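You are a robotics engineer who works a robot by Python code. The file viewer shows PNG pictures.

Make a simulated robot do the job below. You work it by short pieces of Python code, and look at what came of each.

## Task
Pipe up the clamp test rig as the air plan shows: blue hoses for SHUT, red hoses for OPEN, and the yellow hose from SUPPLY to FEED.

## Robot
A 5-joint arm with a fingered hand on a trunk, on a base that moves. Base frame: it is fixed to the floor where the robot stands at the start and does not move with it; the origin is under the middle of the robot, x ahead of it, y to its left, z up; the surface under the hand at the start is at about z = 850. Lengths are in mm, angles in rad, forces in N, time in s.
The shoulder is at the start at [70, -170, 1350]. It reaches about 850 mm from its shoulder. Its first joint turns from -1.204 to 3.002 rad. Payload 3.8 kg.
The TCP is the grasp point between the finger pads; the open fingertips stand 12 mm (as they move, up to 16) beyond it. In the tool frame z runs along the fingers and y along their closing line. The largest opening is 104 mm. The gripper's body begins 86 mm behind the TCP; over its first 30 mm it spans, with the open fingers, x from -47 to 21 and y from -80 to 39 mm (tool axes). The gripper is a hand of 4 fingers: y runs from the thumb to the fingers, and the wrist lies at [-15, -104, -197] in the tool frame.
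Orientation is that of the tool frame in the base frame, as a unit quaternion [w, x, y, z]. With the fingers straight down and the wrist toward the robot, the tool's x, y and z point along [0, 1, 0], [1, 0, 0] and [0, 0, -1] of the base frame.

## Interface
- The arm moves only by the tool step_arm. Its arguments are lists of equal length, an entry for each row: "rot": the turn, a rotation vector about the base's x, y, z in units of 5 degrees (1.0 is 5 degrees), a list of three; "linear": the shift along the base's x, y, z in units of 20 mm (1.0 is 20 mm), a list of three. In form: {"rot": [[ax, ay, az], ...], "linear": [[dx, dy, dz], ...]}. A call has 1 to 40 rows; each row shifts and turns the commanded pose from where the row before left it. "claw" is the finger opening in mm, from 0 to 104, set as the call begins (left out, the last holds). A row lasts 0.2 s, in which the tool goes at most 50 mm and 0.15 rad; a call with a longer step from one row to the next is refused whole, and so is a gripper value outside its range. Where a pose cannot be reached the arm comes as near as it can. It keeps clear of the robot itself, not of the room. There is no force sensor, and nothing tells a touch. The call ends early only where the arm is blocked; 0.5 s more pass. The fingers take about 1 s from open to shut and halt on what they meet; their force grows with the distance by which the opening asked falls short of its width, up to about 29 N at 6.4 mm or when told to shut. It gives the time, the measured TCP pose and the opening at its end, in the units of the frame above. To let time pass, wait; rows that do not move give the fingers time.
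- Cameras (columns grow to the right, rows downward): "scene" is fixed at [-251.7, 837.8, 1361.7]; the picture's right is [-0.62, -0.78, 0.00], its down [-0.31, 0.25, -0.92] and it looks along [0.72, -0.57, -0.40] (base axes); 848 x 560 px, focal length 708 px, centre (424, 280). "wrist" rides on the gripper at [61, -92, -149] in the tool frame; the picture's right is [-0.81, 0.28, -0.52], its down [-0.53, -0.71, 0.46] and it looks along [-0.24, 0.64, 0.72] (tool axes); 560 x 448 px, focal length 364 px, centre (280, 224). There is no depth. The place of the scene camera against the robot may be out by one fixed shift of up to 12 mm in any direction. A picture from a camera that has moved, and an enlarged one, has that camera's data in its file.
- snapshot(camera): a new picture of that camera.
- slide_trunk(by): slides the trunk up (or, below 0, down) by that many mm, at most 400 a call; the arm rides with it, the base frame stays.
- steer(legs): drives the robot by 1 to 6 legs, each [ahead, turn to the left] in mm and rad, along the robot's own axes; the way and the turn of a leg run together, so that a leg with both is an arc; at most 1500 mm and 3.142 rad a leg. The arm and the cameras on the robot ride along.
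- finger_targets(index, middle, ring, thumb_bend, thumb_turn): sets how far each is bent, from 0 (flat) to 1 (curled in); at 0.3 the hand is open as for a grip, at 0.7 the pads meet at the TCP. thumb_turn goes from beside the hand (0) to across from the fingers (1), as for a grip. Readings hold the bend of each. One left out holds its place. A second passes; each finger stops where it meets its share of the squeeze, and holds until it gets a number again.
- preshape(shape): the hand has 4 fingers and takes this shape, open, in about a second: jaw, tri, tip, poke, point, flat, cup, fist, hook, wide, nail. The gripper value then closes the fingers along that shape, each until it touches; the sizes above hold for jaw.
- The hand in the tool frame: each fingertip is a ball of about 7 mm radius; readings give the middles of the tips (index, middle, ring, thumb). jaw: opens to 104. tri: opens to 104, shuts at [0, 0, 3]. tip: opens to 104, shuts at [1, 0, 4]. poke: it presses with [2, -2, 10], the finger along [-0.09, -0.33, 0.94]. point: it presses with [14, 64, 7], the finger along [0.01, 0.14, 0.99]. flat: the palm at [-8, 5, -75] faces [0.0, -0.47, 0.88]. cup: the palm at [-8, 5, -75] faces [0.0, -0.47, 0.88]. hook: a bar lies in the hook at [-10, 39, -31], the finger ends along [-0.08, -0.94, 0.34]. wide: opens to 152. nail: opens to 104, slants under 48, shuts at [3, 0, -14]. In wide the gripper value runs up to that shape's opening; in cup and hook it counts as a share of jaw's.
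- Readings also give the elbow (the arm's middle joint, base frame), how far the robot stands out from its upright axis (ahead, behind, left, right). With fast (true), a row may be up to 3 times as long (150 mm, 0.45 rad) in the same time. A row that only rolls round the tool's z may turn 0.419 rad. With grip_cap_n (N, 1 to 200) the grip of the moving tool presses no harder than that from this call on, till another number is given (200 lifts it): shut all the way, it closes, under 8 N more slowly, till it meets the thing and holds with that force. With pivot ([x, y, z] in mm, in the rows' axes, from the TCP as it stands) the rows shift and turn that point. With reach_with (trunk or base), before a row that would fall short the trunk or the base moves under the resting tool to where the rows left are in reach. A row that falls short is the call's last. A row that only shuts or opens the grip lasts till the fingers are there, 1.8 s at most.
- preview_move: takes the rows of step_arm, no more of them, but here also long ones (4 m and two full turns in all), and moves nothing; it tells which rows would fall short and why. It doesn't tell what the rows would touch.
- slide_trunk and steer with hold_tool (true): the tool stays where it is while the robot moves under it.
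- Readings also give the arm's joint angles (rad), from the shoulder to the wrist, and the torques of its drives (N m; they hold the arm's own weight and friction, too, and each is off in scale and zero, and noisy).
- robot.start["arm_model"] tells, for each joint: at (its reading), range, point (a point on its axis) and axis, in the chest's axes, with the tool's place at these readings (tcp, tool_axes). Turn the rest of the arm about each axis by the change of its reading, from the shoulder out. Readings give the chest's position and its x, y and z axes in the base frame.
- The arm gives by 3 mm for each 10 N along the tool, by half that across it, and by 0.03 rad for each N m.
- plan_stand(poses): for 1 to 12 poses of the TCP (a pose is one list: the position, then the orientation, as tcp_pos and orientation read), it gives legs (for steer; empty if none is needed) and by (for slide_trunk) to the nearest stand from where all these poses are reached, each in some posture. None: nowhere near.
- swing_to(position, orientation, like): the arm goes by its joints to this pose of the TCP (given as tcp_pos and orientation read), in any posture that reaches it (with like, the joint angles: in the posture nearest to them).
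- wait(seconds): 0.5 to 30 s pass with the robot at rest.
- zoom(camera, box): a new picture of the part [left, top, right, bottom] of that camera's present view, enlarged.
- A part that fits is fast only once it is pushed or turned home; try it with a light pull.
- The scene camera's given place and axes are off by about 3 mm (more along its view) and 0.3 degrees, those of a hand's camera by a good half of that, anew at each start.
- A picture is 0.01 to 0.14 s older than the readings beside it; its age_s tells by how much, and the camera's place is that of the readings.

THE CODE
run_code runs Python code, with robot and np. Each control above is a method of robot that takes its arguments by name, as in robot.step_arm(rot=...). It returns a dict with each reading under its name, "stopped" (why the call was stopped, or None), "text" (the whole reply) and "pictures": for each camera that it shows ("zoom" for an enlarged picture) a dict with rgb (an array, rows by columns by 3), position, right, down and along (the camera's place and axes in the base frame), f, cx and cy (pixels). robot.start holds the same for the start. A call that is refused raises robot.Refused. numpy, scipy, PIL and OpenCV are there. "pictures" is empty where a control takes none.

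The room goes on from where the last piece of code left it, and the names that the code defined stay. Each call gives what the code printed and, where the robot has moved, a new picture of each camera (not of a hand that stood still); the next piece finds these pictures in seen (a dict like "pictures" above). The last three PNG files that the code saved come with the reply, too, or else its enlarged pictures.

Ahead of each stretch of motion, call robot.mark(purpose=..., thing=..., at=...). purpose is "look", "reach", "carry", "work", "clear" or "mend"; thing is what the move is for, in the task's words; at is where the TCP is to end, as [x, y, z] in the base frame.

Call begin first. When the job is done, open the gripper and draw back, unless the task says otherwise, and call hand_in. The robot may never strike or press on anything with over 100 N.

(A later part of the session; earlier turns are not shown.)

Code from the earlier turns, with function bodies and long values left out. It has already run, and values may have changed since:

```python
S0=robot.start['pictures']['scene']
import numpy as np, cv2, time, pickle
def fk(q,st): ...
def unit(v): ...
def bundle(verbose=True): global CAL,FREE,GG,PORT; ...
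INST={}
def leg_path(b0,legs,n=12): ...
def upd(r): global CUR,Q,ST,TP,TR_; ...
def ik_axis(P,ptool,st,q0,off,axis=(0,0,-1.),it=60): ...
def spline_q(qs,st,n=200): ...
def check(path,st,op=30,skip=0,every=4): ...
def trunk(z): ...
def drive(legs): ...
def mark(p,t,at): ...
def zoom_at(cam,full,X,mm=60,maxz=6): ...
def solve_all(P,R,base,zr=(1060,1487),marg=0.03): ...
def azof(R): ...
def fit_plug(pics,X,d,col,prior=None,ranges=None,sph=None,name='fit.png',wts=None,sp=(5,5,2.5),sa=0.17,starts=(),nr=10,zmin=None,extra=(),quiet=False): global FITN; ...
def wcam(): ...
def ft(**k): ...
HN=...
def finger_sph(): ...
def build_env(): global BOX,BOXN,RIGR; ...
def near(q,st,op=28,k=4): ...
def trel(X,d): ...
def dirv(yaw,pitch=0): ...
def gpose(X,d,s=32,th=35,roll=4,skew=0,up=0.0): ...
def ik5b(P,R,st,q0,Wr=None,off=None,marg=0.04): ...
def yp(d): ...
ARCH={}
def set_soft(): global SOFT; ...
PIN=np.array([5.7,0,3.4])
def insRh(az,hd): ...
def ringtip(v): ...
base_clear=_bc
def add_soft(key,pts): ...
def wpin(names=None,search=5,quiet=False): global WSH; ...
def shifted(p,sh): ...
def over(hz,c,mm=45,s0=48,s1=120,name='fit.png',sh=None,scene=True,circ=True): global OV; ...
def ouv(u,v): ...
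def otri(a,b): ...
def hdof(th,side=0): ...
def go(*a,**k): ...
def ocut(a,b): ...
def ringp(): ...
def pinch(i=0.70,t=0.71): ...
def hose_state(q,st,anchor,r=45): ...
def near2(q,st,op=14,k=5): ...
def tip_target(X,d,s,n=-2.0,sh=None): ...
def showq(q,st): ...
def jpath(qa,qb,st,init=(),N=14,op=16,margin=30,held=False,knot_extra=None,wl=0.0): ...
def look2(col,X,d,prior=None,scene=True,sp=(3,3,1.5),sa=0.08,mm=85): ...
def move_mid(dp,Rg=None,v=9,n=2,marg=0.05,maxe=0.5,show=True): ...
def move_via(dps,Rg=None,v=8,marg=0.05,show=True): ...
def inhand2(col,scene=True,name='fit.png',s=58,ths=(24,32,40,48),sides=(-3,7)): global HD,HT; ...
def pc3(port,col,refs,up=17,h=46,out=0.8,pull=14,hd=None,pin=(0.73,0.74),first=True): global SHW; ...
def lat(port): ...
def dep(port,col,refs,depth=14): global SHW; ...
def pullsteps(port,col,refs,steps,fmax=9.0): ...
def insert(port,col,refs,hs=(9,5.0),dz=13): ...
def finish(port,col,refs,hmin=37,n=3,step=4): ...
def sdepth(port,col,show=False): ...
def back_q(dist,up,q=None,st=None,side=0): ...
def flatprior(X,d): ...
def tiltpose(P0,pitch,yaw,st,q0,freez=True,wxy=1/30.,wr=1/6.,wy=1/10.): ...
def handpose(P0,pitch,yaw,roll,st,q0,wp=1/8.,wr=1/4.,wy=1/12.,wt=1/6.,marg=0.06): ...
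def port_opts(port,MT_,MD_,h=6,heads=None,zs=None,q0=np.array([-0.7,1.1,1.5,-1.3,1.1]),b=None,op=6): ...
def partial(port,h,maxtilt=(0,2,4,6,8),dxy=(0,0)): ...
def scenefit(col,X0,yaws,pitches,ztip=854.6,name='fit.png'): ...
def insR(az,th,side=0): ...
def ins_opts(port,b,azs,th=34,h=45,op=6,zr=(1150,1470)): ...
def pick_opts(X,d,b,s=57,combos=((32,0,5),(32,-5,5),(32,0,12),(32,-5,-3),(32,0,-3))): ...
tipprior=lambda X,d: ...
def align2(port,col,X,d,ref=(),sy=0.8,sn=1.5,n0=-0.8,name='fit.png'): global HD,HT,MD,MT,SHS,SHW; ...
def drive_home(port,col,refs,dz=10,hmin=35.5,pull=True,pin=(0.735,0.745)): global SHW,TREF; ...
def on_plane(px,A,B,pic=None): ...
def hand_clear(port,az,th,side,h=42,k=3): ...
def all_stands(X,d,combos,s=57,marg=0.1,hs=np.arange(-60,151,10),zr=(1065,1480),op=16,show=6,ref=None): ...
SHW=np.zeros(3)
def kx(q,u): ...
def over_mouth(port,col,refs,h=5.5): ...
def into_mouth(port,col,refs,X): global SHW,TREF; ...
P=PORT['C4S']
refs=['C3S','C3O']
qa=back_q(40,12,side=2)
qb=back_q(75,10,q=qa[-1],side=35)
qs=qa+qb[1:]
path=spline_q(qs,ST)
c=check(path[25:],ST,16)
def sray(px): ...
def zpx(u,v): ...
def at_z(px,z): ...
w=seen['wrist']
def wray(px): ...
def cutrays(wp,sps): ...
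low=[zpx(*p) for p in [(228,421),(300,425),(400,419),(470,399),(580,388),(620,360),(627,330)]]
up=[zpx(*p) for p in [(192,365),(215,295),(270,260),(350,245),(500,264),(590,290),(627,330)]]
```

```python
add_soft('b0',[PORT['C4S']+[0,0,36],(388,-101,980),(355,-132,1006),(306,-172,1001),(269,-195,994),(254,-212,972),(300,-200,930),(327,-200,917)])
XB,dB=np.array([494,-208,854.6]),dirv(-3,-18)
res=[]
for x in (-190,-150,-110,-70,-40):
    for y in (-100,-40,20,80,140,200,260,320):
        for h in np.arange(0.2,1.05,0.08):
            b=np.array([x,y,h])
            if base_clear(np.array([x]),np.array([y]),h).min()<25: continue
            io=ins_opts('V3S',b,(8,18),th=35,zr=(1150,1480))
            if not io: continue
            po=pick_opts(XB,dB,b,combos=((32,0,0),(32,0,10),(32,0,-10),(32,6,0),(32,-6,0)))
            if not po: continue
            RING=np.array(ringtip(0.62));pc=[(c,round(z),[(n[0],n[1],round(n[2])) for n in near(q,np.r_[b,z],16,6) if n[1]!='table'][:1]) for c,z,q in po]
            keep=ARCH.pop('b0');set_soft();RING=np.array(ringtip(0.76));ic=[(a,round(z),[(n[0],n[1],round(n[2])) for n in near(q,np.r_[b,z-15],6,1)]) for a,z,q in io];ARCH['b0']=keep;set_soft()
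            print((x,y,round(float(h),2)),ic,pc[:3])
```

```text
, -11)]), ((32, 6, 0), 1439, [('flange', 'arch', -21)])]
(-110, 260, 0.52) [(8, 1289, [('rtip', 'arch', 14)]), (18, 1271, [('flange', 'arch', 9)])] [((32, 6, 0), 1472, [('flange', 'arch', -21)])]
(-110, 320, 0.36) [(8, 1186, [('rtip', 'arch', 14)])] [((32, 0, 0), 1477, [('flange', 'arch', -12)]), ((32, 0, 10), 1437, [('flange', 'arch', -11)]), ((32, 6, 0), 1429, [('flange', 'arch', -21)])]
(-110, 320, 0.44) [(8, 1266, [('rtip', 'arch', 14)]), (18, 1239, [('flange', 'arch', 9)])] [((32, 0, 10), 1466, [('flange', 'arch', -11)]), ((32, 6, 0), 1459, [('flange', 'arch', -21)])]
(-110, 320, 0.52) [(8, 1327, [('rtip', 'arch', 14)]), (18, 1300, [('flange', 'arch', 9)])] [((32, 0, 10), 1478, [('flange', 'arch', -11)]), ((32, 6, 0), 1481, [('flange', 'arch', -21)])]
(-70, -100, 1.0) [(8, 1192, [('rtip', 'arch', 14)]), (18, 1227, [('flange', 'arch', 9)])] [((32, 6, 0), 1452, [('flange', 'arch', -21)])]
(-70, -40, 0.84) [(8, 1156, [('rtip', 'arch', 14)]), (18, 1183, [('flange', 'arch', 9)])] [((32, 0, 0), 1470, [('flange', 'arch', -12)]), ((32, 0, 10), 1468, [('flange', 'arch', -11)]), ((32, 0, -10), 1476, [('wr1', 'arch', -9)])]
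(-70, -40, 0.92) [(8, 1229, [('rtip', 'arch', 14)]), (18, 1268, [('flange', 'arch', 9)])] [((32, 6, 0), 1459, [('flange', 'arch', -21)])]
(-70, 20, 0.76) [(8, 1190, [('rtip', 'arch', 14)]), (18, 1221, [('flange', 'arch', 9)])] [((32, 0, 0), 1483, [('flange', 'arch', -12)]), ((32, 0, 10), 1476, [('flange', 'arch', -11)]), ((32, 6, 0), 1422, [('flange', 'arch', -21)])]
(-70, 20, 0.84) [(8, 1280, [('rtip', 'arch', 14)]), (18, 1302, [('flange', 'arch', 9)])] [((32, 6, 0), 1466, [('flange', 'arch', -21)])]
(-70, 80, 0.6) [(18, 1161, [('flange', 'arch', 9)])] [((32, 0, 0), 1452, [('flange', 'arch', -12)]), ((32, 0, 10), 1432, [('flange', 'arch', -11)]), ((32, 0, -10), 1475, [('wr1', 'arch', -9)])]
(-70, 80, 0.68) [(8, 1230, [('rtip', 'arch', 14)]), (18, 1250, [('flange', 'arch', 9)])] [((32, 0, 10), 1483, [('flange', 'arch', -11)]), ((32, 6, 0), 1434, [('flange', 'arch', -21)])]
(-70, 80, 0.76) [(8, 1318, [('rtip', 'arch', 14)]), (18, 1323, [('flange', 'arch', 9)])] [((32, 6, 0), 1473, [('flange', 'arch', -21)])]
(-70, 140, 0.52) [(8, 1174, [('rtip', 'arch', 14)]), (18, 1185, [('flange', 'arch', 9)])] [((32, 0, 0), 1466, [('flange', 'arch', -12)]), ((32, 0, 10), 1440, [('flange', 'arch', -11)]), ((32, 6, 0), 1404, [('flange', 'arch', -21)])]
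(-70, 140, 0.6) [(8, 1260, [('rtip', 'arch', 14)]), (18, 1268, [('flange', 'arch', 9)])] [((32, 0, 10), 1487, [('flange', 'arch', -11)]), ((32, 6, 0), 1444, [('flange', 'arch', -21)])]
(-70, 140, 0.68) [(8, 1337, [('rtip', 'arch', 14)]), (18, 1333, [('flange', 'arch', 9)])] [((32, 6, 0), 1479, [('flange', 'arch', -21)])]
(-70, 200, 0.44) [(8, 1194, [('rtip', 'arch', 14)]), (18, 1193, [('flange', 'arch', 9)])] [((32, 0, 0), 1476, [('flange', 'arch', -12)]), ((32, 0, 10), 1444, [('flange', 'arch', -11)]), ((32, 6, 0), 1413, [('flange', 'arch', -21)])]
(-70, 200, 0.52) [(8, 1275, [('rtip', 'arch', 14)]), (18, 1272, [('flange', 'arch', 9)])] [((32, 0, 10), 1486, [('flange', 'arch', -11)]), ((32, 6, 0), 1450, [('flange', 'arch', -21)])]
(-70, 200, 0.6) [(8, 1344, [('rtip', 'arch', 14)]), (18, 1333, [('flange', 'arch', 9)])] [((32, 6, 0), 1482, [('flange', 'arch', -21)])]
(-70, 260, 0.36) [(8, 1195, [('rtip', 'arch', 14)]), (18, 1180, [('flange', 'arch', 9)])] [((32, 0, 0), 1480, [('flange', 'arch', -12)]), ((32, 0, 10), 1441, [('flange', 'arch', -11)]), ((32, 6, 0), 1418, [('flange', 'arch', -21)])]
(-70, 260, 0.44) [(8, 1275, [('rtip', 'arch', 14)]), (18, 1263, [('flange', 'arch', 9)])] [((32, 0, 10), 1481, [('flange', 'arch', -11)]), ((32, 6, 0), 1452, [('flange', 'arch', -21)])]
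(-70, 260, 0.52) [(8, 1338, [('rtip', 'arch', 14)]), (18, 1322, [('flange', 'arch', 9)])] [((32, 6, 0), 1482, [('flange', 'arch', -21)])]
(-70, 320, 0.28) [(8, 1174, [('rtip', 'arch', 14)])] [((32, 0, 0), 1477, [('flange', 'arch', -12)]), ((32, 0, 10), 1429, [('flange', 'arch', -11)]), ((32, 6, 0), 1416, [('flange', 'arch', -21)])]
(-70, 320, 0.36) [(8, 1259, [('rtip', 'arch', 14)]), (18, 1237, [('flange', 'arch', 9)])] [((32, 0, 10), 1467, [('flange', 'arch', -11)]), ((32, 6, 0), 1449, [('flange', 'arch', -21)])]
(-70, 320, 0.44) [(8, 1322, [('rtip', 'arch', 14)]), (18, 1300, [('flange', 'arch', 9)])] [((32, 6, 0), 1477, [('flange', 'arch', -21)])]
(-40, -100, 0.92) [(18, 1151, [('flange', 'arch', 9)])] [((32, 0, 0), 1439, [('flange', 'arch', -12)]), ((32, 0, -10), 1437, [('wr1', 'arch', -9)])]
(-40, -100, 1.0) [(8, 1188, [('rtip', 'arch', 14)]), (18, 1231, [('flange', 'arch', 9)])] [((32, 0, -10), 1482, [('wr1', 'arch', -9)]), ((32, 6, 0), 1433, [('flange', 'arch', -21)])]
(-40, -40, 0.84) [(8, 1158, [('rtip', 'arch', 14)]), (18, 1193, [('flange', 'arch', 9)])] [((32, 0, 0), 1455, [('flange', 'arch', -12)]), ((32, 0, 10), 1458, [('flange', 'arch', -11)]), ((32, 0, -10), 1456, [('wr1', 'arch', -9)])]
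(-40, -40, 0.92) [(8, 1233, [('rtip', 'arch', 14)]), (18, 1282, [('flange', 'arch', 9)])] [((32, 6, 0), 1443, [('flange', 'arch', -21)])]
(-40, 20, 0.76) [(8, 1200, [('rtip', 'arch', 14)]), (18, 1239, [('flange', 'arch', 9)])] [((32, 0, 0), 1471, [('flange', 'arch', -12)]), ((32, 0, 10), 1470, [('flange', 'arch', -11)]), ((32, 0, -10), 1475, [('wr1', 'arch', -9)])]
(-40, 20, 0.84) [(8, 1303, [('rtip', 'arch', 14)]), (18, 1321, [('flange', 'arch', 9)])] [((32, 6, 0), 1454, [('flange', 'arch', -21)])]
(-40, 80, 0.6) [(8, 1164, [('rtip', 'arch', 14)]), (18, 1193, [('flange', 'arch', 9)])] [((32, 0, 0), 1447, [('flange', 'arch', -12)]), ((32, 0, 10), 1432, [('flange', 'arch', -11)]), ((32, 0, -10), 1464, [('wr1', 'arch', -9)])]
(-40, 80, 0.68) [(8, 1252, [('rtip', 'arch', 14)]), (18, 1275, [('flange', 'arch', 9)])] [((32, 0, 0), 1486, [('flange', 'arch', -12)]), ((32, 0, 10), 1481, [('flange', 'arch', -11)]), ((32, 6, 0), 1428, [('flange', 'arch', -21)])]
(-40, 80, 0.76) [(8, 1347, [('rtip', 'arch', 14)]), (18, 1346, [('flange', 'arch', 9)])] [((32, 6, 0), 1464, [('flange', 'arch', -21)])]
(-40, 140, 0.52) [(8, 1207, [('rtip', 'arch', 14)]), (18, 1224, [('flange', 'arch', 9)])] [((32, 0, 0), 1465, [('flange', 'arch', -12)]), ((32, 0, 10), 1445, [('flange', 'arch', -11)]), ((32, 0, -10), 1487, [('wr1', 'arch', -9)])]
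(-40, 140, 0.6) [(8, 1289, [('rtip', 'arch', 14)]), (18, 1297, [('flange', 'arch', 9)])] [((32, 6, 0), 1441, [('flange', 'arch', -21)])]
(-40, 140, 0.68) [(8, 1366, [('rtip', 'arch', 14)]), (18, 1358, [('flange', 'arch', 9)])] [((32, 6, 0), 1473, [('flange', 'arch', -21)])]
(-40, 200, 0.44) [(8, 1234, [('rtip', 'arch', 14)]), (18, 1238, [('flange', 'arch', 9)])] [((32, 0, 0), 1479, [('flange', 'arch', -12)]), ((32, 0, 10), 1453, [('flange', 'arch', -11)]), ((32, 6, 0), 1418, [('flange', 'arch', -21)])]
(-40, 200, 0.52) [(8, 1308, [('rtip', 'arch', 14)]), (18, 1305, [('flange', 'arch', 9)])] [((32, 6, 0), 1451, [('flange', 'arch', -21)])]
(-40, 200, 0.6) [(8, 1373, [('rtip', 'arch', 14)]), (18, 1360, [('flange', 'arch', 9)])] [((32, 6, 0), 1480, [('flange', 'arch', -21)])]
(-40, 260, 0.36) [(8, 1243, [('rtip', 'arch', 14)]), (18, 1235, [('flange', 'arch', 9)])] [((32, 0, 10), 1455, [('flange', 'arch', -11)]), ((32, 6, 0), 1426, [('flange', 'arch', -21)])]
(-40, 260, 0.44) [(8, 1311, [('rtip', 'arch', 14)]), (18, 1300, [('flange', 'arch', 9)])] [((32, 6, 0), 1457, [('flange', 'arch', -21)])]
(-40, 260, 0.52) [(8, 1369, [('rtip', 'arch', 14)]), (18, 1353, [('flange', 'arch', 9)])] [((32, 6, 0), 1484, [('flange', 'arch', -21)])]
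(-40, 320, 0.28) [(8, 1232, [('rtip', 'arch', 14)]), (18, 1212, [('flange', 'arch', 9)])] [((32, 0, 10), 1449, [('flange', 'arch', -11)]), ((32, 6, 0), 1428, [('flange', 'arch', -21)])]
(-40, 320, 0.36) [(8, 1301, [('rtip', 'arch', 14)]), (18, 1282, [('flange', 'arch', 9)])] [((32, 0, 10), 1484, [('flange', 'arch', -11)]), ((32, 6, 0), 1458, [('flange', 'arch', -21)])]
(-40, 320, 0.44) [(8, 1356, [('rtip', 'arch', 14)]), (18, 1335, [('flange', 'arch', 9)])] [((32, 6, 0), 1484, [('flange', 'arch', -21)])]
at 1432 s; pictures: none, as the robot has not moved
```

```python
RING=np.array(ringtip(0.55));b1=np.array([-66,140,0.56])
print([(c,round(z),q.round(2).tolist()) for c,z,q in pick_opts(XB,dB,b1,combos=((32,0,0),(32,0,5),(32,0,10),(32,3,5),(28,0,5)))])
for a,z,q in ins_opts('V3S',b1,(4,10,16),th=37): print(a,round(z),q.round(2),'elbow',fk(q,np.r_[b1,z])[2][2].round(),'wrist',fk(q,np.r_[b1,z])[2][3].round())
bk=(ST[0]-b1[0])/np.cos(ST[2]);m_=ST[:2]-bk*np.array([np.cos(ST[2]),np.sin(ST[2])]);v=b1[:2]-m_;hb=np.arctan2(v[1],v[0])
LEG=[[-bk,0],[0,hb-ST[2]],[np.linalg.norm(v),0],[0,b1[2]-hb]];pp=leg_path(ST[:3],LEG,12);print(np.round(LEG,2),base_clear(pp[:,0],pp[:,1],pp[:,2]).min())
sts=[np.r_[p[:3],1480] for p in pp];cs=sorted([near(Q,s,16,1)[0]+(i,) for i,s in enumerate(sts)],key=lambda a:a[2]);print(cs[:3],len(sts),showq(Q,sts[-1]))
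cs=sorted([near(Q,np.r_[s[:3],ST[3]],16,1)[0]+(i,) for i,s in enumerate(sts)],key=lambda a:a[2]);print(cs[:3])
```

```text
[((32, 0, 0), 1485, [-0.3, 0.65, 1.31, -1.26, 2.38]), ((32, 0, 5), 1475, [-0.27, 0.65, 1.32, -1.36, 2.43]), ((32, 0, 10), 1465, [-0.24, 0.64, 1.33, -1.46, 2.47]), ((32, 3, 5), 1443, [-0.32, 0.69, 1.46, -1.48, 2.43])]
4 1214 [-0.49  1.7   2.15 -0.35  0.43] elbow [ 302. -227. 1240.] wrist [ 415.   -2. 1107.]
10 1227 [-0.5   1.67  2.08 -0.19  0.34] elbow [ 298. -231. 1242.] wrist [ 428.  -16. 1107.]
16 1233 [-0.51  1.66  2.02 -0.03  0.28] elbow [ 298. -231. 1246.] wrist [ 442.  -28. 1107.]
[[-119.17    0.  ]
 [   0.      0.3 ]
 [ 597.96    0.  ]
 [   0.     -1.01]] 32.0
[('ttip', 'arch', 21.7, 6), ('ttip', 'arch', 21.8, 7), ('ttip', 'arch', 22.9, 5)] 49 ([317, 113, 1025], 'plug', (150, -88), 'z', (-13, -40))
[('tip_', 'arch', -7.4, 6), ('tip_', 'arch', -7.0, 5), ('ttip', 'arch', -5.0, 9)]
at 1432 s; pictures: none, as the robot has not moved
```

```python
G,R=gpose(XB,dB,57,32,0,6)
mark('reach','free blue hose plug right of CLAMP 4',G+[0,0,25])
trunk(1480);drive(LEG)
RING=np.array(ringtip(0.62))
po=pick_opts(XB,dB,ST[:3],combos=((32,0,4),(32,0,7),(32,0,10),(32,2,7)));print([(c,round(z)) for c,z,q in po])
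z=robot.zoom(camera='scene',box=[560,200,760,300])
```

```text
t 1433.3 stopped None tcp [279.2, -114.3, 1030.0] op 16.6 st [-29.7, -344.1, 1.268, 1480.0] q [-0.74, 0.21, 2.31, -0.62, -1.01] model-meas [0.1, -0.7, 0.3] 0.17
t 1441.0 stopped None tcp [316.7, 109.8, 1031.0] op 16.6 st [-67.9, 137.5, 0.558, 1479.5] q [-0.74, 0.21, 2.31, -0.62, -1.0] model-meas [-1.0, -0.3, -0.7] 0.1
[((32, 0, 4), 1474), ((32, 0, 7), 1468), ((32, 0, 10), 1461), ((32, 2, 7), 1446)]
at 1441 s; pictures: scene, wrist, 3337_zoom.png
```

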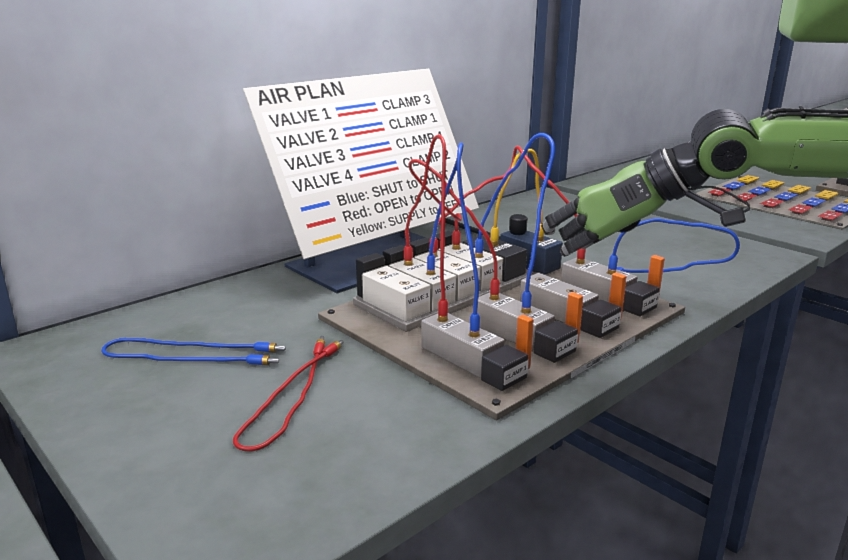

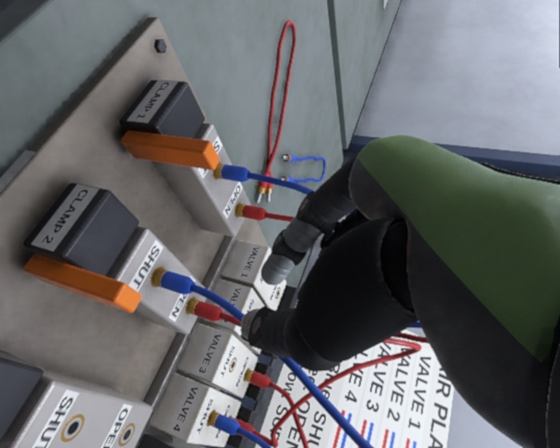

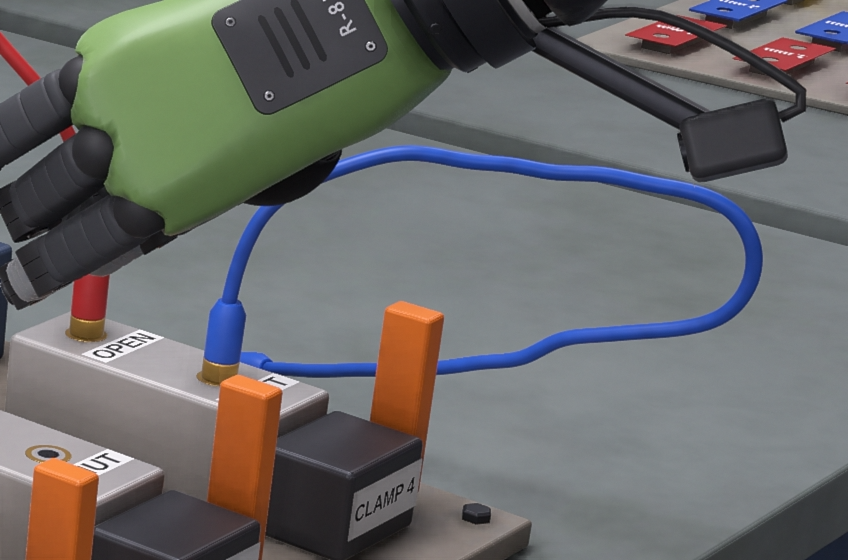

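```python
G,R=gpose(XB,dB,57,32,0,7);qp=ik5b(G+[0,0,42],R,ST,po[1][2],None,PIN,0.05);print(qp[0].round(2),qp[1:],near(qp[0],ST,16,3));qp=qp[0]
path=jpath(Q,qp,ST,op=16,margin=45,N=16);c=check(path,ST,16);print([showq(q,ST)[0] for q in path[::20]])
if c[0]>8 and c[1]>25:
    ft(ring=0.62)
    go(path,v=22,w=0.12,quiet=True);print(Q.round(2))
    SHW=wpin(['C3O','C3S'])
    r=over(None,XB-dB*45,mm=75,sh=SHW)
```

```text
[-0.3   0.69  1.47 -1.52  2.47] (np.float64(0.008870630266373372), array([ 2.37,  0.86, -0.29])) [('flange', 'arch', 10.6), ('palm2', 'arch', 16.9), ('wr1', 'arch', 31.5)]
path: min clear (10.6, 'flange', 'arch') at 1.0 self 55 z 916.0 1056.0 len 442.0
[[314, 109, 1024], [306, 100, 1014], [300, 88, 1007], [304, 64, 1005], [323, 23, 1016], [351, -28, 1036], [382, -80, 1050], [413, -128, 1043], [429, -163, 1008], [437, -187, 961]]
{'ring': 0.62} t 1441.9 fingers op 16.6 bend [0.63, 0.86, 0.62, 0.65, 0.99] [[5.6, 15.9, 4.0], [-8.6, -14.4, -29.7], [-27.4, 18.0, 0.0], [3.4, -14.4, 3.0]] 
[-0.3   0.69  1.47 -1.52  2.46]
wpin [] [0. 0. 0.] res None
at 1450 s; pictures: scene, wrist, fit.png
```

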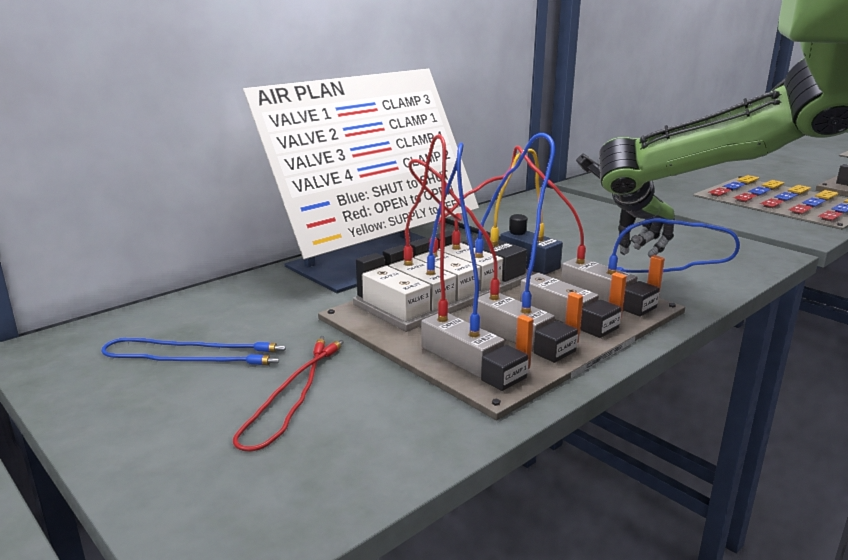

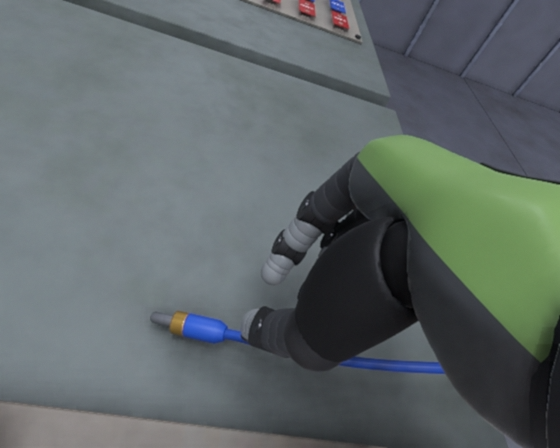

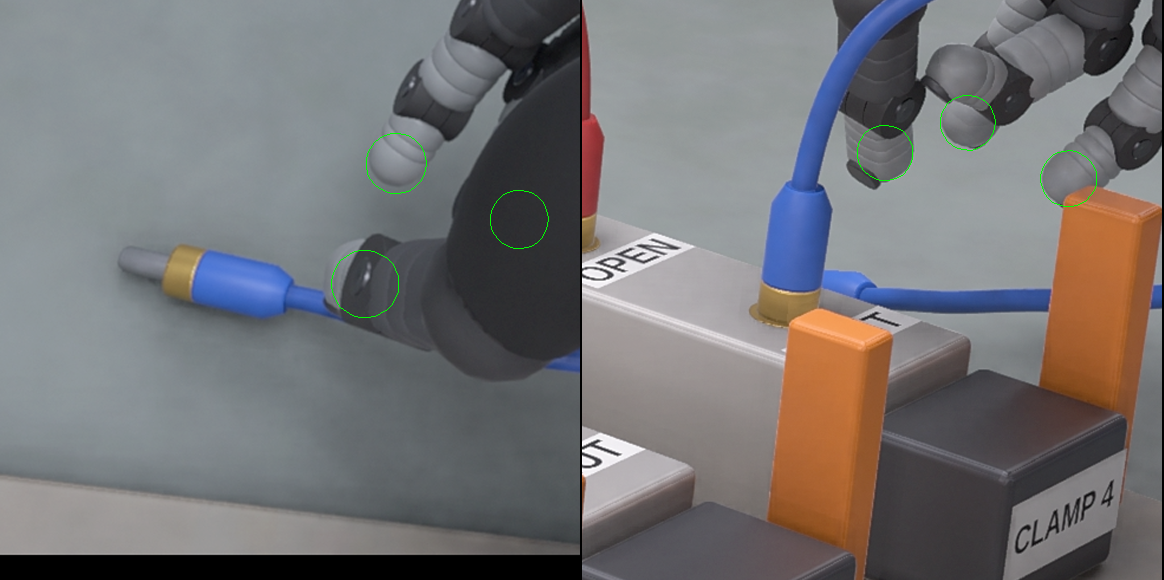

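```python
c_=otri((291,297),(872,294));print(c_)
c_=np.array(c_[0] if isinstance(c_,tuple) else c_)
pw=zoom_at('wrist',wcam(),c_+[20,0,-5],85);f,uv=ouv(119,258);r_=unit(f['along']+f['right']*(uv[0]-f['cx'])/f['f']+f['down']*(uv[1]-f['cy'])/f['f']);X=f['position']+r_*(854.6-f['position'][2])/r_[2];d=unit(X-c_);print(X.round(1),yp(d),np.linalg.norm(X-c_))
pr=lambda X,d:[(X[2]-854.6)/0.7]+list((X-d*48.3-c_)/1.0)
X,d=fit_plug([pw],X,d,'blue',pr,None,finger_sph(),'fit.png',sp=(3,3,2),sa=0.1);trel(X,d)
print(ocut([(560,360),(575,363)],[(880,297),(960,302),(1050,300),(1160,296),(1400,280)]))
print(tip_target(X,d,57,-1.5,SHW))
```

```text
tri [ 450.4 -204.4  867.9] gap 0.4
[ 450.41 -204.41  867.94]
[ 496.1 -209.9  854.6] (-7, -16) 47.92995657305446
fit n [67] err 0.07 tip [495.4, -210.7, 854.2] yaw -7.9 pitch -16.2
  theta 31.4 side -2.5 {'i': [70.3, 19.1, 42.1], 'm': [98.6, -12.4, 63.5], 'r': [100.6, 19.9, 28.3], 't': [71.4, -11.2, 41.8]} op 16.6
(np.float64(482.0797679337315), np.float64(299.9895282520081)) [ 385.7 -194.2  890.1]
(np.float64(493.46617249495637), np.float64(302.26680916425306)) [ 382.4 -193.7  891.4]
[[ 385.72 -194.22  890.13]
 [ 382.4  -193.75  891.44]]
[  1.25   0.9  -45.74]
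at 1450 s; pictures: fit.png
```

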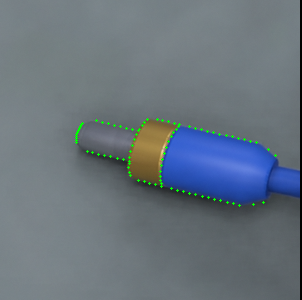

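```python
X0,d0=X.copy(),d.copy()
dps=[tip_target(X,d,62,20,SHW),tip_target(X,d,57.5,-1.5,SHW)];move_via(dps,v=9)
tipprior=lambda X,d:[(X[2]-854.6)/0.5]
X,d=look2('blue',X0,d0,prior=tipprior,scene=False,sp=(4,4,1),sa=0.06)
r=over(None,X-d*55,mm=45,sh=SHW);print(tip_target(X,d,57,-1.5,SHW))
```

```text
err [-3.6 -1.3  0.5] [-0.23  0.63  1.27 -1.36  2.42] [('flange', 'arch', -9.4), ('wr1', 'arch', -0.9)]
fit n [65] err 0.08 tip [497.1, -209.2, 854.2] yaw -8.2 pitch -16.5
  theta 29.9 side -1.9 {'i': [58.2, 19.4, -3.2], 'm': [86.3, -11.8, 18.9], 'r': [88.9, 20.5, -16.2], 't': [59.6, -10.9, -3.4]} op 16.6
[2.93 3.87 1.16]
at 1452 s; pictures: scene, wrist, fit.png
```

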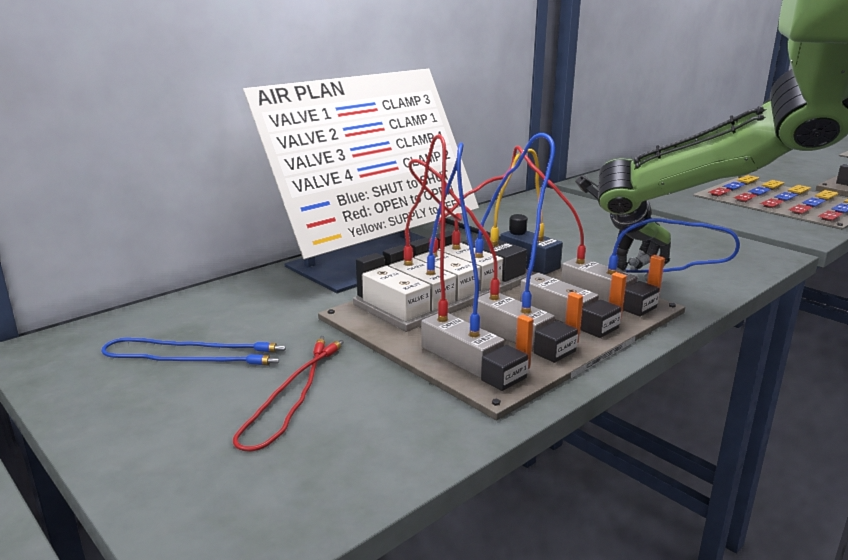

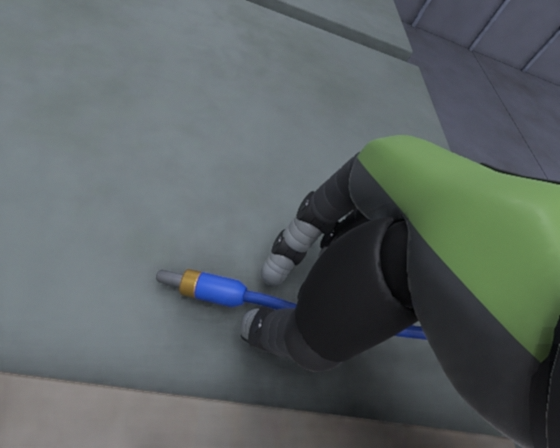

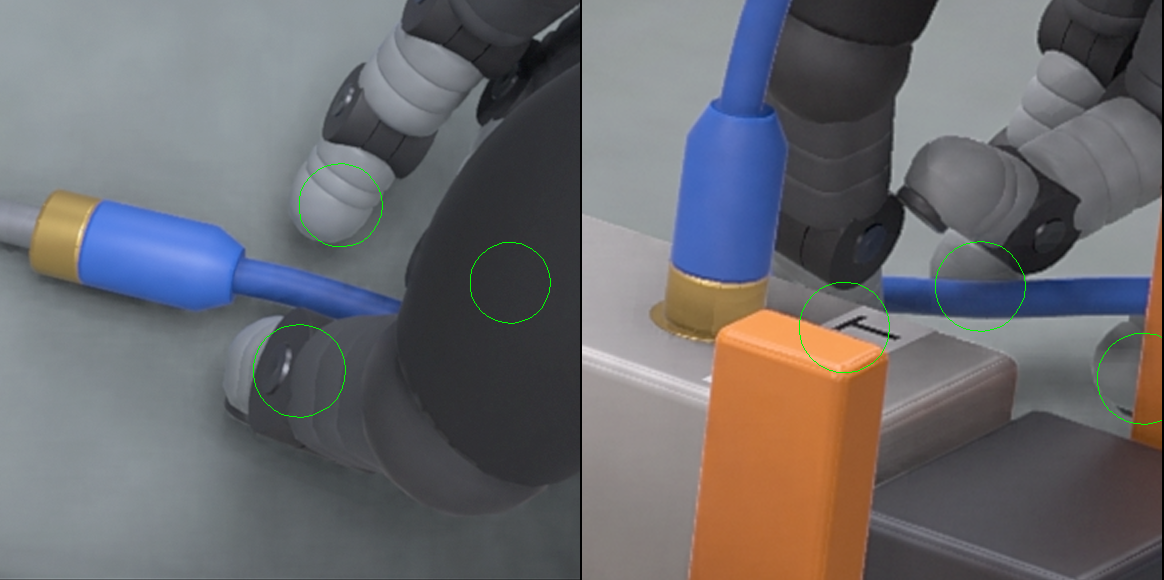

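```python
dp=tip_target(X,d,57.5,-1.8,SHW)*0.9;move_via([dp*0.5,dp],v=5)
ok=pinch(0.712,0.722)
X,d=look2('blue',X,d,prior=tipprior,scene=False,sp=(4,4,1),sa=0.06)
if ok and CUR['opening']>2.8:
    ft(ring=0.77);RING=np.array(CUR['fingertips'][2])
    mark('carry','blue hose plug to VALVE 3 SHUT',PORT['V3S']+[0,0,70])
    move_mid([0,-5,45],v=10)
    X,d=inhand2('blue',scene=True,s=57)
r=over(None,ringp(),mm=60,sh=SHW)
```

```text
err [-0.2 -0.1  0. ] [-0.21  0.62  1.27 -1.37  2.41] [('flange', 'arch', -8.2), ('wr1', 'arch', 1.9)]
{'index': 0.712, 'thumb_bend': 0.722, 'thumb_turn': 0.965} t 1453.3 fingers op 3.5 bend [0.68, 0.86, 0.62, 0.7, 0.99] [[6.1, 8.5, 3.4], [-8.6, -14.4, -29.7], [-27.4, 18.0, 0.0], [5.4, -8.7, 3.0]] 
   pinch op 3.5 apart 17.2
fit n [65] err 0.06 tip [497.3, -204.6, 854.2] yaw -7.2 pitch -15.2
  theta 28.4 side -2.7 {'i': [55.5, 10.4, 1.4], 'm': [83.1, -13.8, 23.5], 'r': [87.0, 18.4, -11.6], 't': [55.5, -6.8, 1.4]} op 3.5
{'ring': 0.77} t 1454.8 fingers op 3.6 bend [0.67, 0.86, 0.76, 0.7, 0.99] [[5.5, 8.5, 4.2], [-8.6, -14.4, -29.7], [-25.5, -6.3, -11.4], [5.4, -8.7, 3.0]] 
err [ 3.8  1.4 -0.4] [('flange', 'arch', 13.9), ('palm2', 'arch', 19.8)]
t 1456.8 n [72, 16] tip [491.0, -214.6, 885.1] yaw/pitch -11 -31.6 | theta 47.0 side -1.3 op 3.6 s/y/deep {'i': [56.4, 7.6, -0.5], 'm': [90.3, -16.6, -12.2], 'r': [88.6, -7.4, 12.2], 't': [57.0, -9.6, -0.5]}
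at 1457 s; pictures: scene, wrist, fit.png
```

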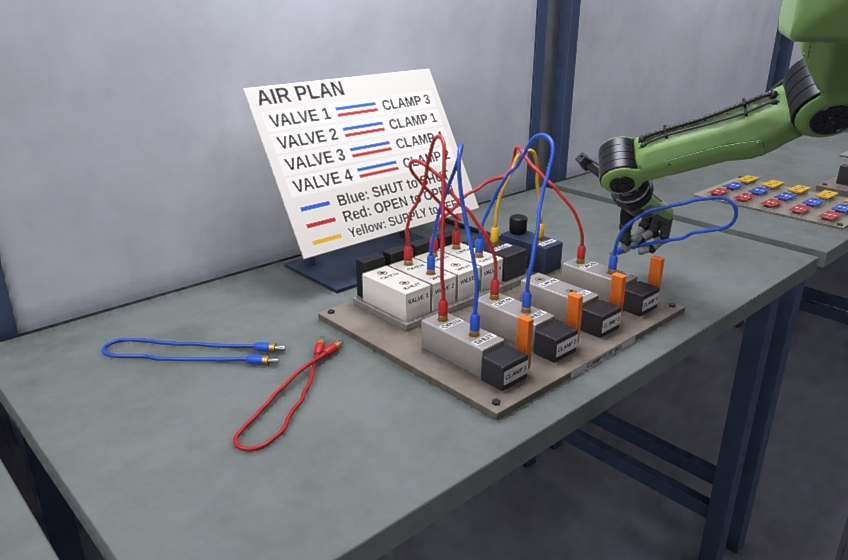

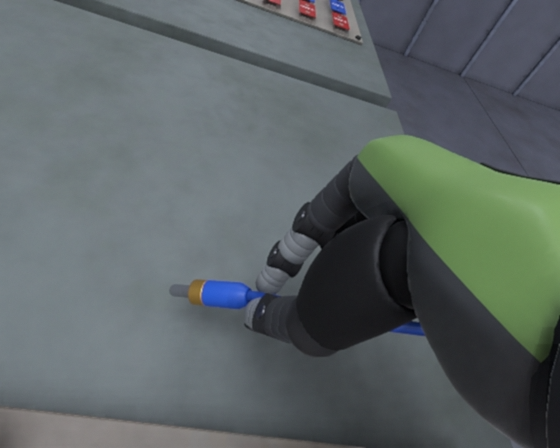

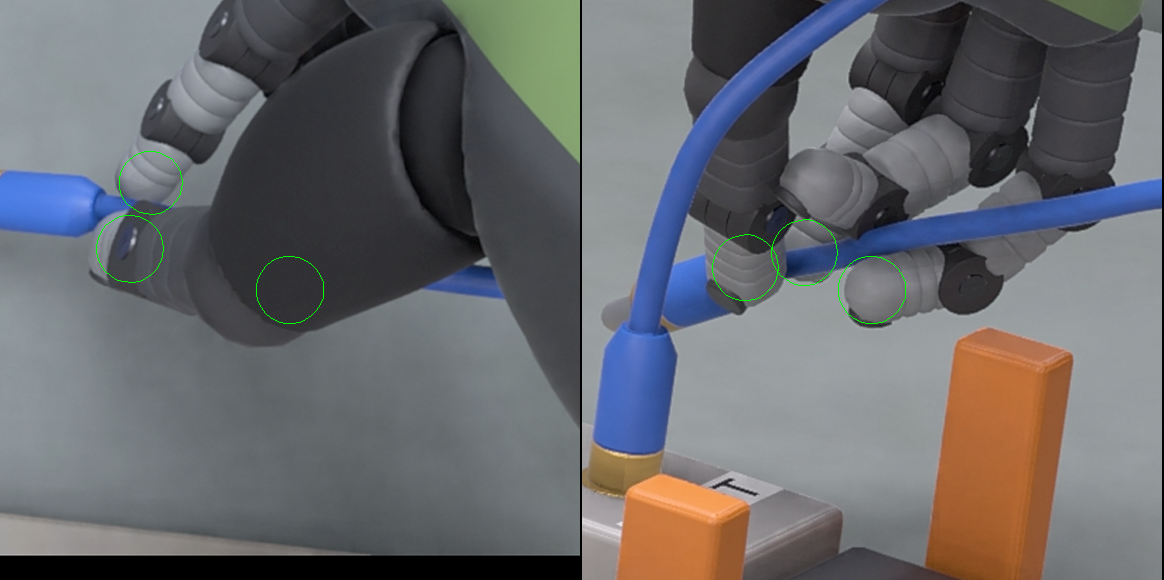

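```python
ARCH.pop('b0',None);set_soft();HD=hdof(40,0);HT=PIN+HD*57
for h in (0.68,0.74,0.8,0.86):
    b=np.r_[ST[:2],h]
    for th in (36,42):
        print(h,th,[(a,round(z),q.round(2).tolist(),fk(q,np.r_[b,z])[2][2].round().tolist(),[(n[0],n[1],round(n[2])) for n in near(q,np.r_[b,z-15],6,1)]) for a,z,q in ins_opts('V3S',b,(8,16),th=th,h=62,zr=(1150,1487))])
def vpose(P0,st,q0,hd=None):
    hd=HD if hd is None else hd;q,e,a=ik_axis(np.array(P0,float),hd,st,np.array(q0,float),PIN);R=fk(q,st)[1]
    print(P0,q.round(2),'err',round(e,1),round(a,1),'az',round(azof(R)),[(n[0],n[1],round(n[2])) for n in near(q,st,6,2)]);return q,e,a
for P0 in [(385,-150,1120),(385,-150,1080),(420,-170,1100),(360,-150,1100)]:
    for q0 in ([-0.7,0.9,2.0,-0.6,0.0],[-0.5,0.6,1.9,-1.2,1.0]): vpose(P0,ST,q0)
```

```text
0.68 36 [(8, 1350, [-0.56, 1.27, 1.93, -0.17, 0.0], [274.0, -220.0, 1248.0], [('rtip', 'arch', 4)]), (16, 1349, [-0.59, 1.34, 1.86, 0.03, -0.0], [286.0, -219.0, 1267.0], [('flange', 'arch', 0)])]
0.68 42 [(8, 1339, [-0.61, 1.43, 1.94, -0.16, 0.22], [303.0, -213.0, 1285.0], [('flange', 'arch', -10)]), (16, 1341, [-0.63, 1.48, 1.86, 0.04, 0.18], [310.0, -210.0, 1298.0], [('flange', 'arch', -14)])]
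0.74 36 [(8, 1405, [-0.56, 1.1, 1.8, -0.08, -0.14], [260.0, -202.0, 1258.0], [('rtip', 'arch', 4)]), (16, 1394, [-0.61, 1.2, 1.75, 0.09, -0.11], [278.0, -205.0, 1277.0], [('flange', 'arch', 0)])]
0.74 42 [(8, 1386, [-0.62, 1.28, 1.84, -0.1, 0.09], [293.0, -203.0, 1288.0], [('flange', 'arch', -10)]), (16, 1382, [-0.66, 1.35, 1.78, 0.08, 0.08], [305.0, -200.0, 1304.0], [('flange', 'arch', -14)])]
0.8 36 [(8, 1457, [-0.55, 0.96, 1.64, 0.03, -0.25], [248.0, -179.0, 1274.0], [('rtip', 'arch', 4)]), (16, 1435, [-0.61, 1.09, 1.63, 0.17, -0.19], [272.0, -187.0, 1288.0], [('flange', 'arch', 0)])]
0.8 42 [(8, 1431, [-0.62, 1.13, 1.73, -0.03, -0.01], [282.0, -187.0, 1297.0], [('flange', 'arch', -10)]), (16, 1420, [-0.66, 1.23, 1.68, 0.13, -0.01], [299.0, -187.0, 1311.0], [('flange', 'arch', -14)])]
0.86 36 [(16, 1475, [-0.6, 0.98, 1.5, 0.25, -0.27], [267.0, -166.0, 1302.0], [('flange', 'arch', 0)])]
0.86 42 [(8, 1475, [-0.6, 1.01, 1.59, 0.06, -0.11], [272.0, -167.0, 1308.0], [('flange', 'arch', -10)]), (16, 1456, [-0.66, 1.12, 1.57, 0.2, -0.08], [293.0, -171.0, 1321.0], [('flange', 'arch', -14)])]
(385, -150, 1120) [-1.07  1.83  1.1   1.73 -0.9 ] err 128.0 18.7 az 86 [('itip', 'arch', 111), ('ttip', 'arch', 112)]
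(385, -150, 1120) [ 0.07  0.79  1.89 -1.98  0.9 ] err 146.3 24.3 az -119 [('idip', 'arch', 48), ('itip', 'arch', 52)]
(385, -150, 1080) [-1.12  1.65  1.14  1.46 -0.75] err 63.4 8.6 az 68 [('ttip', 'arch', 114), ('itip', 'arch', 120)]
(385, -150, 1080) [ 0.08  0.74  1.67 -1.98  1.04] err 122.1 22.2 az -140 [('ttip', 'arch', 42), ('ipip', 'arch', 42)]
(420, -170, 1100) [-1.12  1.57  1.04  1.5  -0.59] err 4.3 0.6 az 61 [('ttip', 'arch', 136), ('itip', 'arch', 137)]
(420, -170, 1100) [ 0.19  0.79  1.49 -1.98  1.  ] err 110.4 19.5 az -144 [('thenar', 'arch', 56), ('tip_', 'arch', 57)]
(360, -150, 1100) [-1.12  1.8   1.16  1.64 -0.95] err 124.5 18.2 az 84 [('ttip', 'arch', 106), ('itip', 'arch', 108)]
(360, -150, 1100) [-0.05  0.77  1.97 -1.98  0.96] err 135.5 23.4 az -122 [('cam', 'arch', 40), ('flange', 'arch', 50)]
at 1457 s; pictures: none, as the robot has not moved
```

```python
import inspect
from PIL import Image
a=robot.snapshot(camera='scene'); b=robot.snapshot(camera='wrist')
Image.fromarray(a['pictures']['scene']['rgb']).save('s.png'); Image.fromarray(b['pictures']['wrist']['rgb']).save('w.png')
print(b['text'][:1500])
```

```text
taken
at 1457 s; pictures: s.png, w.png
```

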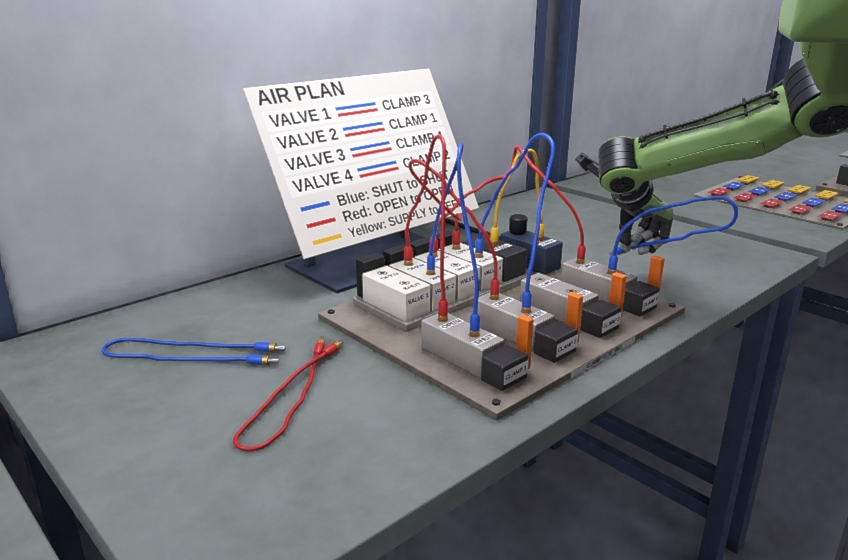

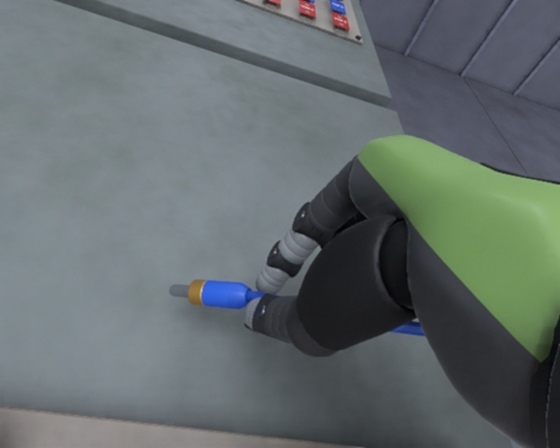

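```python
for k in 'at':
    print(k,ARCH[k][::max(1,len(ARCH[k])//14)].round().astype(int).tolist())
hd=hdof(36,0);out={}
for hh in (0.558,0.62,0.68):
  for z in (1230,1280,1330,1380,1430):
    st=np.r_[ST[:2],hh,z];q,e,a=ik_axis(PORT['V3S']+[0,0,62],hd,st,np.array([-0.55,1.3,1.9,-0.2,0.1]),PIN);R=fk(q,st)[1]
    so={}
    for a_ in near2(q,st-[0,0,0,20],6,30): so.setdefault(a_[2],[]).append((a_[0],HN[a_[1]]))
    print(hh,z,q.round(2),round(e,1),round(a,1),'az',round(azof(R)),{k:v[:2] for k,v in so.items()},[(n[0],n[1],round(n[2])) for n in near(q,st-[0,0,0,20],6,12) if n[1]!='arch'][:1])
```

```text
a [[559, 57, 957], [554, 55, 989], [541, 52, 1023], [524, 49, 1056], [506, 46, 1087], [489, 44, 1113], [473, 42, 1134], [458, 43, 1147], [446, 44, 1153], [435, 48, 1150], [426, 54, 1138], [416, 63, 1119], [408, 74, 1092], [399, 88, 1060], [392, 103, 1024], [385, 116, 987], [382, 125, 952]]
t [[609, 116, 957], [616, 107, 986], [633, 90, 1004], [649, 65, 1013], [665, 40, 1022], [671, 11, 1029], [666, -5, 1052], [656, -16, 1078], [633, -24, 1096], [606, -32, 1087], [579, -40, 1074], [552, -48, 1061], [528, -57, 1044], [507, -67, 1025], [486, -77, 1005], [471, -84, 980], [462, -88, 951]]
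0.558 1230 [-0.48  1.69  2.13 -0.28  0.38] 0.0 0.0 az 7 {} [('tip_', 'plugV4S', 21)]
0.558 1280 [-0.54  1.59  1.96  0.1   0.17] 17.6 0.8 az 21 {'a': [(1, 'palm2')]} [('ttip', 'plugV4S', 23)]
0.558 1330 [-0.6   1.48  1.93  0.1   0.1 ] 44.6 2.5 az 19 {} []
0.558 1380 [-0.6   1.3   2.02 -0.2   0.08] 72.6 4.4 az 4 {'a': [(-5, 'rtip')]} []
0.558 1430 [-0.62  1.27  1.99 -0.2   0.07] 101.7 5.7 az 2 {'a': [(-7, 'palm1'), (-6, 'rdip')]} []
0.62 1230 [-0.49  1.68  2.27 -0.74  0.54] 0.0 0.0 az -10 {'a': [(-21, 'wr1'), (-12, 'wrist')]} []
0.62 1280 [-0.51  1.47  2.12 -0.41  0.23] 0.0 0.0 az 2 {} [('idip', 'plugV2S', 23)]
0.62 1330 [-0.6   1.45  1.89  0.1   0.07] 17.0 1.2 az 20 {'a': [(1, 'palm2')]} [('ttip', 'plugV4S', 25)]
0.62 1380 [-0.6   1.28  1.99 -0.2   0.06] 45.9 3.9 az 6 {} []
0.62 1430 [-0.62  1.23  1.97 -0.2   0.05] 75.9 5.7 az 3 {'a': [(-2, 'palm2')]} []
0.68 1230 [-0.56  1.77  2.33 -1.03  0.76] 0.0 0.0 az -21 {'a': [(-40, 'wr1'), (-20, 'wrist')]} []
0.68 1280 [-0.46  1.34  2.23 -0.81  0.27] 0.0 0.0 az -14 {'a': [(-30, 'wr1'), (-17, 'wrist')]} []
0.68 1330 [-0.47  1.18  2.09 -0.56  0.04] 0.0 0.0 az -7 {'a': [(-13, 'wr1'), (-6, 'wrist')]} [('idip', 'plugV2S', 22)]
0.68 1380 [-0.59  1.22  1.95 -0.2   0.  ] 20.8 2.8 az 6 {} [('ttip', 'plugV4S', 28)]
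0.68 1430 [-0.62  1.19  1.94 -0.2   0.02] 53.0 5.8 az 4 {'a': [(-2, 'flange')]} []
at 1457 s; pictures: none, as the robot has not moved
```

```python
def softs(q,st,op=6):
    so={}
    for a_ in near2(q,st,op,30): so.setdefault(a_[2],[]).append((a_[0],HN[a_[1]]))
    return {k:v[:2] for k,v in so.items()}
def rep(q,st,anchor=None):
    print('      ',[(n[0],n[1],round(n[2])) for n in near(q,st,6,2)],softs(q,st),hose_state(q,st,anchor) if anchor else '',showq(q,st))
st0=ST.copy();st1=np.r_[ST[:2],0.74,ST[3]];st2=np.r_[ST[:2],0.74,1390]
rep(Q,ST,'C4S')
q1=handpose(np.array([430,-190,990.]),10,0,-5,st0,Q);rep(q1,st0,'C4S')
q2=handpose(np.array([410,-170,1085.]),10,15,-5,st0,q1);rep(q2,st0,'C4S');rep(q2,st1,'C4S')
q3=handpose(np.array([440,-50,1100.]),-5,80,-5,st1,q2);rep(q3,st1,'C4S')
q4=handpose(np.array([420,-35,1105.]),-25,130,-5,st1,q3);rep(q4,st1,'C4S')
q5=handpose(np.array([410,-15,1110.]),-45,175,0,st1,q4);rep(q5,st1,'C4S');rep(q5,st2,'C4S')
q6=handpose(np.array([480,50,1010.]),-54,185,0,st2,q5);rep(q6,st2,'C4S')
q7,e,a=vpose(PORT['V3S']+[0,0,85],st2,q6,hd);rep(q7,st2,'C4S')
```

```text
[('cam', 'arch', 45), ('palm2', 'lever4', 53)] {} (np.float64(184.8492785749281), np.float64(-0.44750335187904344), np.float64(-0.7036787564243344)) ([443, -206, 915], 'plug', (-11, -24), 'z', (-25, -74))
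[-0.83  1.06  1.9  -1.2   2.75] [ 428. -189.  987.] x (17, 24) z (16, -66) roll 0.0
       [('rtip', 'lever4', 71), ('tip_', 'lever4', 78)] {} (np.float64(206.69230487474601), np.float64(-0.4998974578368684), np.float64(-0.5018829726528805)) ([428, -189, 987], 'plug', (17, -16), 'z', (16, -66))
[-0.91  1.22  2.23 -1.66  2.94] [ 408. -162. 1075.] x (17, 27) z (-5, -61) roll 9.0
       [('ttip', 'arch', 116), ('cam', 'arch', 118)] {} (np.float64(242.01563588923668), np.float64(-0.33134540331245266), np.float64(-0.13489242172132157)) ([408, -162, 1075], 'plug', (10, -12), 'z', (-5, -61))
       [('itip', 'arch', 62), ('ttip', 'arch', 64)] {} (np.float64(203.31300050833624), np.float64(0.004062537208110023), np.float64(-0.011194479344935842)) ([455, -71, 1075], 'plug', (21, -12), 'z', (6, -61))
[-0.82  1.26  2.34 -1.7   1.71] [ 436.  -42. 1090.] x (77, -22) z (-73, -65) roll 12.0
       [('imcp', 'arch', 39), ('palm3', 'arch', 42)] {} (np.float64(291.40063905202305), np.float64(-0.14915080289027852), np.float64(0.23295324688676824)) ([436, -42, 1090], 'plug', (60, -60), 'z', (-73, -65))
[-1.01  1.53  2.42 -1.58  1.4 ] [ 418.  -30. 1100.] x (115, -39) z (-70, -51) roll -3.0
       [('imcp', 'arch', 5), ('iprox', 'arch', 17)] {} (np.float64(336.2756866161505), np.float64(-0.22116433498785634), np.float64(0.25438819041096894)) ([418, -30, 1100], 'plug', (127, -79), 'z', (-70, -51))
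[-1.09  1.7   2.45 -1.54  1.37] [ 418.  -13. 1107.] x (132, -42) z (-64, -47) roll -8.0
       [('iprox', 'arch', 0), ('mprox', 'arch', 7)] {'a': [(0, 'iprox')]} (np.float64(353.0906124627786), np.float64(-0.29985213168215347), np.float64(0.2871321906414167)) ([418, -13, 1107], 'plug', (171, -79), 'z', (-64, -47))
       [('imcp', 'arch', 10), ('palm3', 'arch', 12)] {} (np.float64(256.87093024593133), np.float64(-0.3613181147808185), np.float64(0.22938833239092868)) ([418, -13, 1017], 'plug', (171, -79), 'z', (-64, -47))
[-0.69  1.28  2.29 -1.12  0.49] [ 483.   56. 1010.] x (158, -42) z (-40, -46) roll -9.0
       [('palm4', 'arch', -12), ('flange', 'arch', -10)] {'a': [(-12, 'palm4'), (-11, 'flange')]} (np.float64(311.16958279938774), np.float64(-0.914993983733264), np.float64(-0.023388612074695957)) ([483, 56, 1010], 'plug', (-158, -79), 'z', (-40, -46))
[ 555.55  112.68 1009.39] [-0.51  1.07  2.08 -0.65  0.03] err 25.3 5.1 az -11 [('wr1', 'arch', -28), ('flange', 'arch', -18)]
       [('wr1', 'arch', -28), ('flange', 'arch', -18)] {'a': [(-28, 'wr1'), (-18, 'flange')], 'r': [(-2, 'imcp'), (3, 'iprox')]} (np.float64(367.180784938148), np.float64(-1.2031441099463156), np.float64(-0.4936355764810176)) ([534, 125, 1004], 'plug', (-136, -88), 'z', (-11, -41))
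at 1457 s; pictures: none, as the robot has not moved
```

```python
for hh in (0.68,0.74,0.8,0.86):
    for az in (0,4,8,12):
        R=insRh(az,hd)
        for q,z in solve_all(PORT['V3S']+[0,0,66]-R@PIN,R,np.array([ST[0],ST[1],hh,0]),(1250,1530),0.1):
            s=np.r_[ST[:2],hh,z];print(hh,az,round(z),q.round(2).tolist(),softs(q,s),softs(q,s-[0,0,0,24]))
print([ (h,round(float(base_clear(ST[0]+L*np.cos(0.6),ST[1]+L*np.sin(0.6),h))))  for h in (0.558,0.7,0.8) for L in (0,30,60)])
```

```text
[(0.558, 211), (0.558, 186), (0.558, 160), (0.7, 194), (0.7, 168), (0.7, 142), (0.8, 184), (0.8, 158), (0.8, 132)]
at 1457 s; pictures: none, as the robot has not moved
```

```python
print(hd, insRh(4,hd).round(2), insR(4,36).round(2))
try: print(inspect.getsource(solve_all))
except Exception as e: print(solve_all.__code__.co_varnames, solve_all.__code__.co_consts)
R=insR(4,36);print(solve_all(PORT['V3S']+[0,0,66]-R@PIN,R,np.array([ST[0],ST[1],0.68,0]),(1150,1487),0.03))
for az in (-10,-5,0,4,8,12,20,30):
  R=insR(az,36);print(az,[(q.round(2).tolist(),round(z)) for q,z in solve_all(PORT['V3S']+[0,0,62]-R@PIN,R,np.array([ST[0],ST[1],0.74,0]),(1150,1600),0.03)])
```

```text
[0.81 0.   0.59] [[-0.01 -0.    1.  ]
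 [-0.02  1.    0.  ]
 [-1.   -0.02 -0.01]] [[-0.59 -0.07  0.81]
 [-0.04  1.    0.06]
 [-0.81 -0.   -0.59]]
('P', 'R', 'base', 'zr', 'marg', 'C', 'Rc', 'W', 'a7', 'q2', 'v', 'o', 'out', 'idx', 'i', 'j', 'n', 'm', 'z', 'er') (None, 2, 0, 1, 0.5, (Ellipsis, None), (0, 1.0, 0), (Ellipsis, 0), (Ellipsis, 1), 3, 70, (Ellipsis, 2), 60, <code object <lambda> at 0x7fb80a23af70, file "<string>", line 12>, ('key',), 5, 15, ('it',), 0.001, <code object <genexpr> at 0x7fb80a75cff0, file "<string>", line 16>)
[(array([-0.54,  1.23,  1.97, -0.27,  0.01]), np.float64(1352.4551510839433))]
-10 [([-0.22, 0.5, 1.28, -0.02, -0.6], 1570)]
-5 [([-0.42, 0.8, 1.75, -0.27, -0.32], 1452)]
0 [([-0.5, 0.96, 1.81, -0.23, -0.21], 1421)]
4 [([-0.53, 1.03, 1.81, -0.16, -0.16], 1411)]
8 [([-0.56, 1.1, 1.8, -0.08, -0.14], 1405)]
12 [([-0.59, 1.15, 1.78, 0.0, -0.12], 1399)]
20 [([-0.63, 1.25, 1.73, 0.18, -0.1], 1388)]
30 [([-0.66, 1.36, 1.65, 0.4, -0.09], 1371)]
at 1457 s; pictures: none, as the robot has not moved
```

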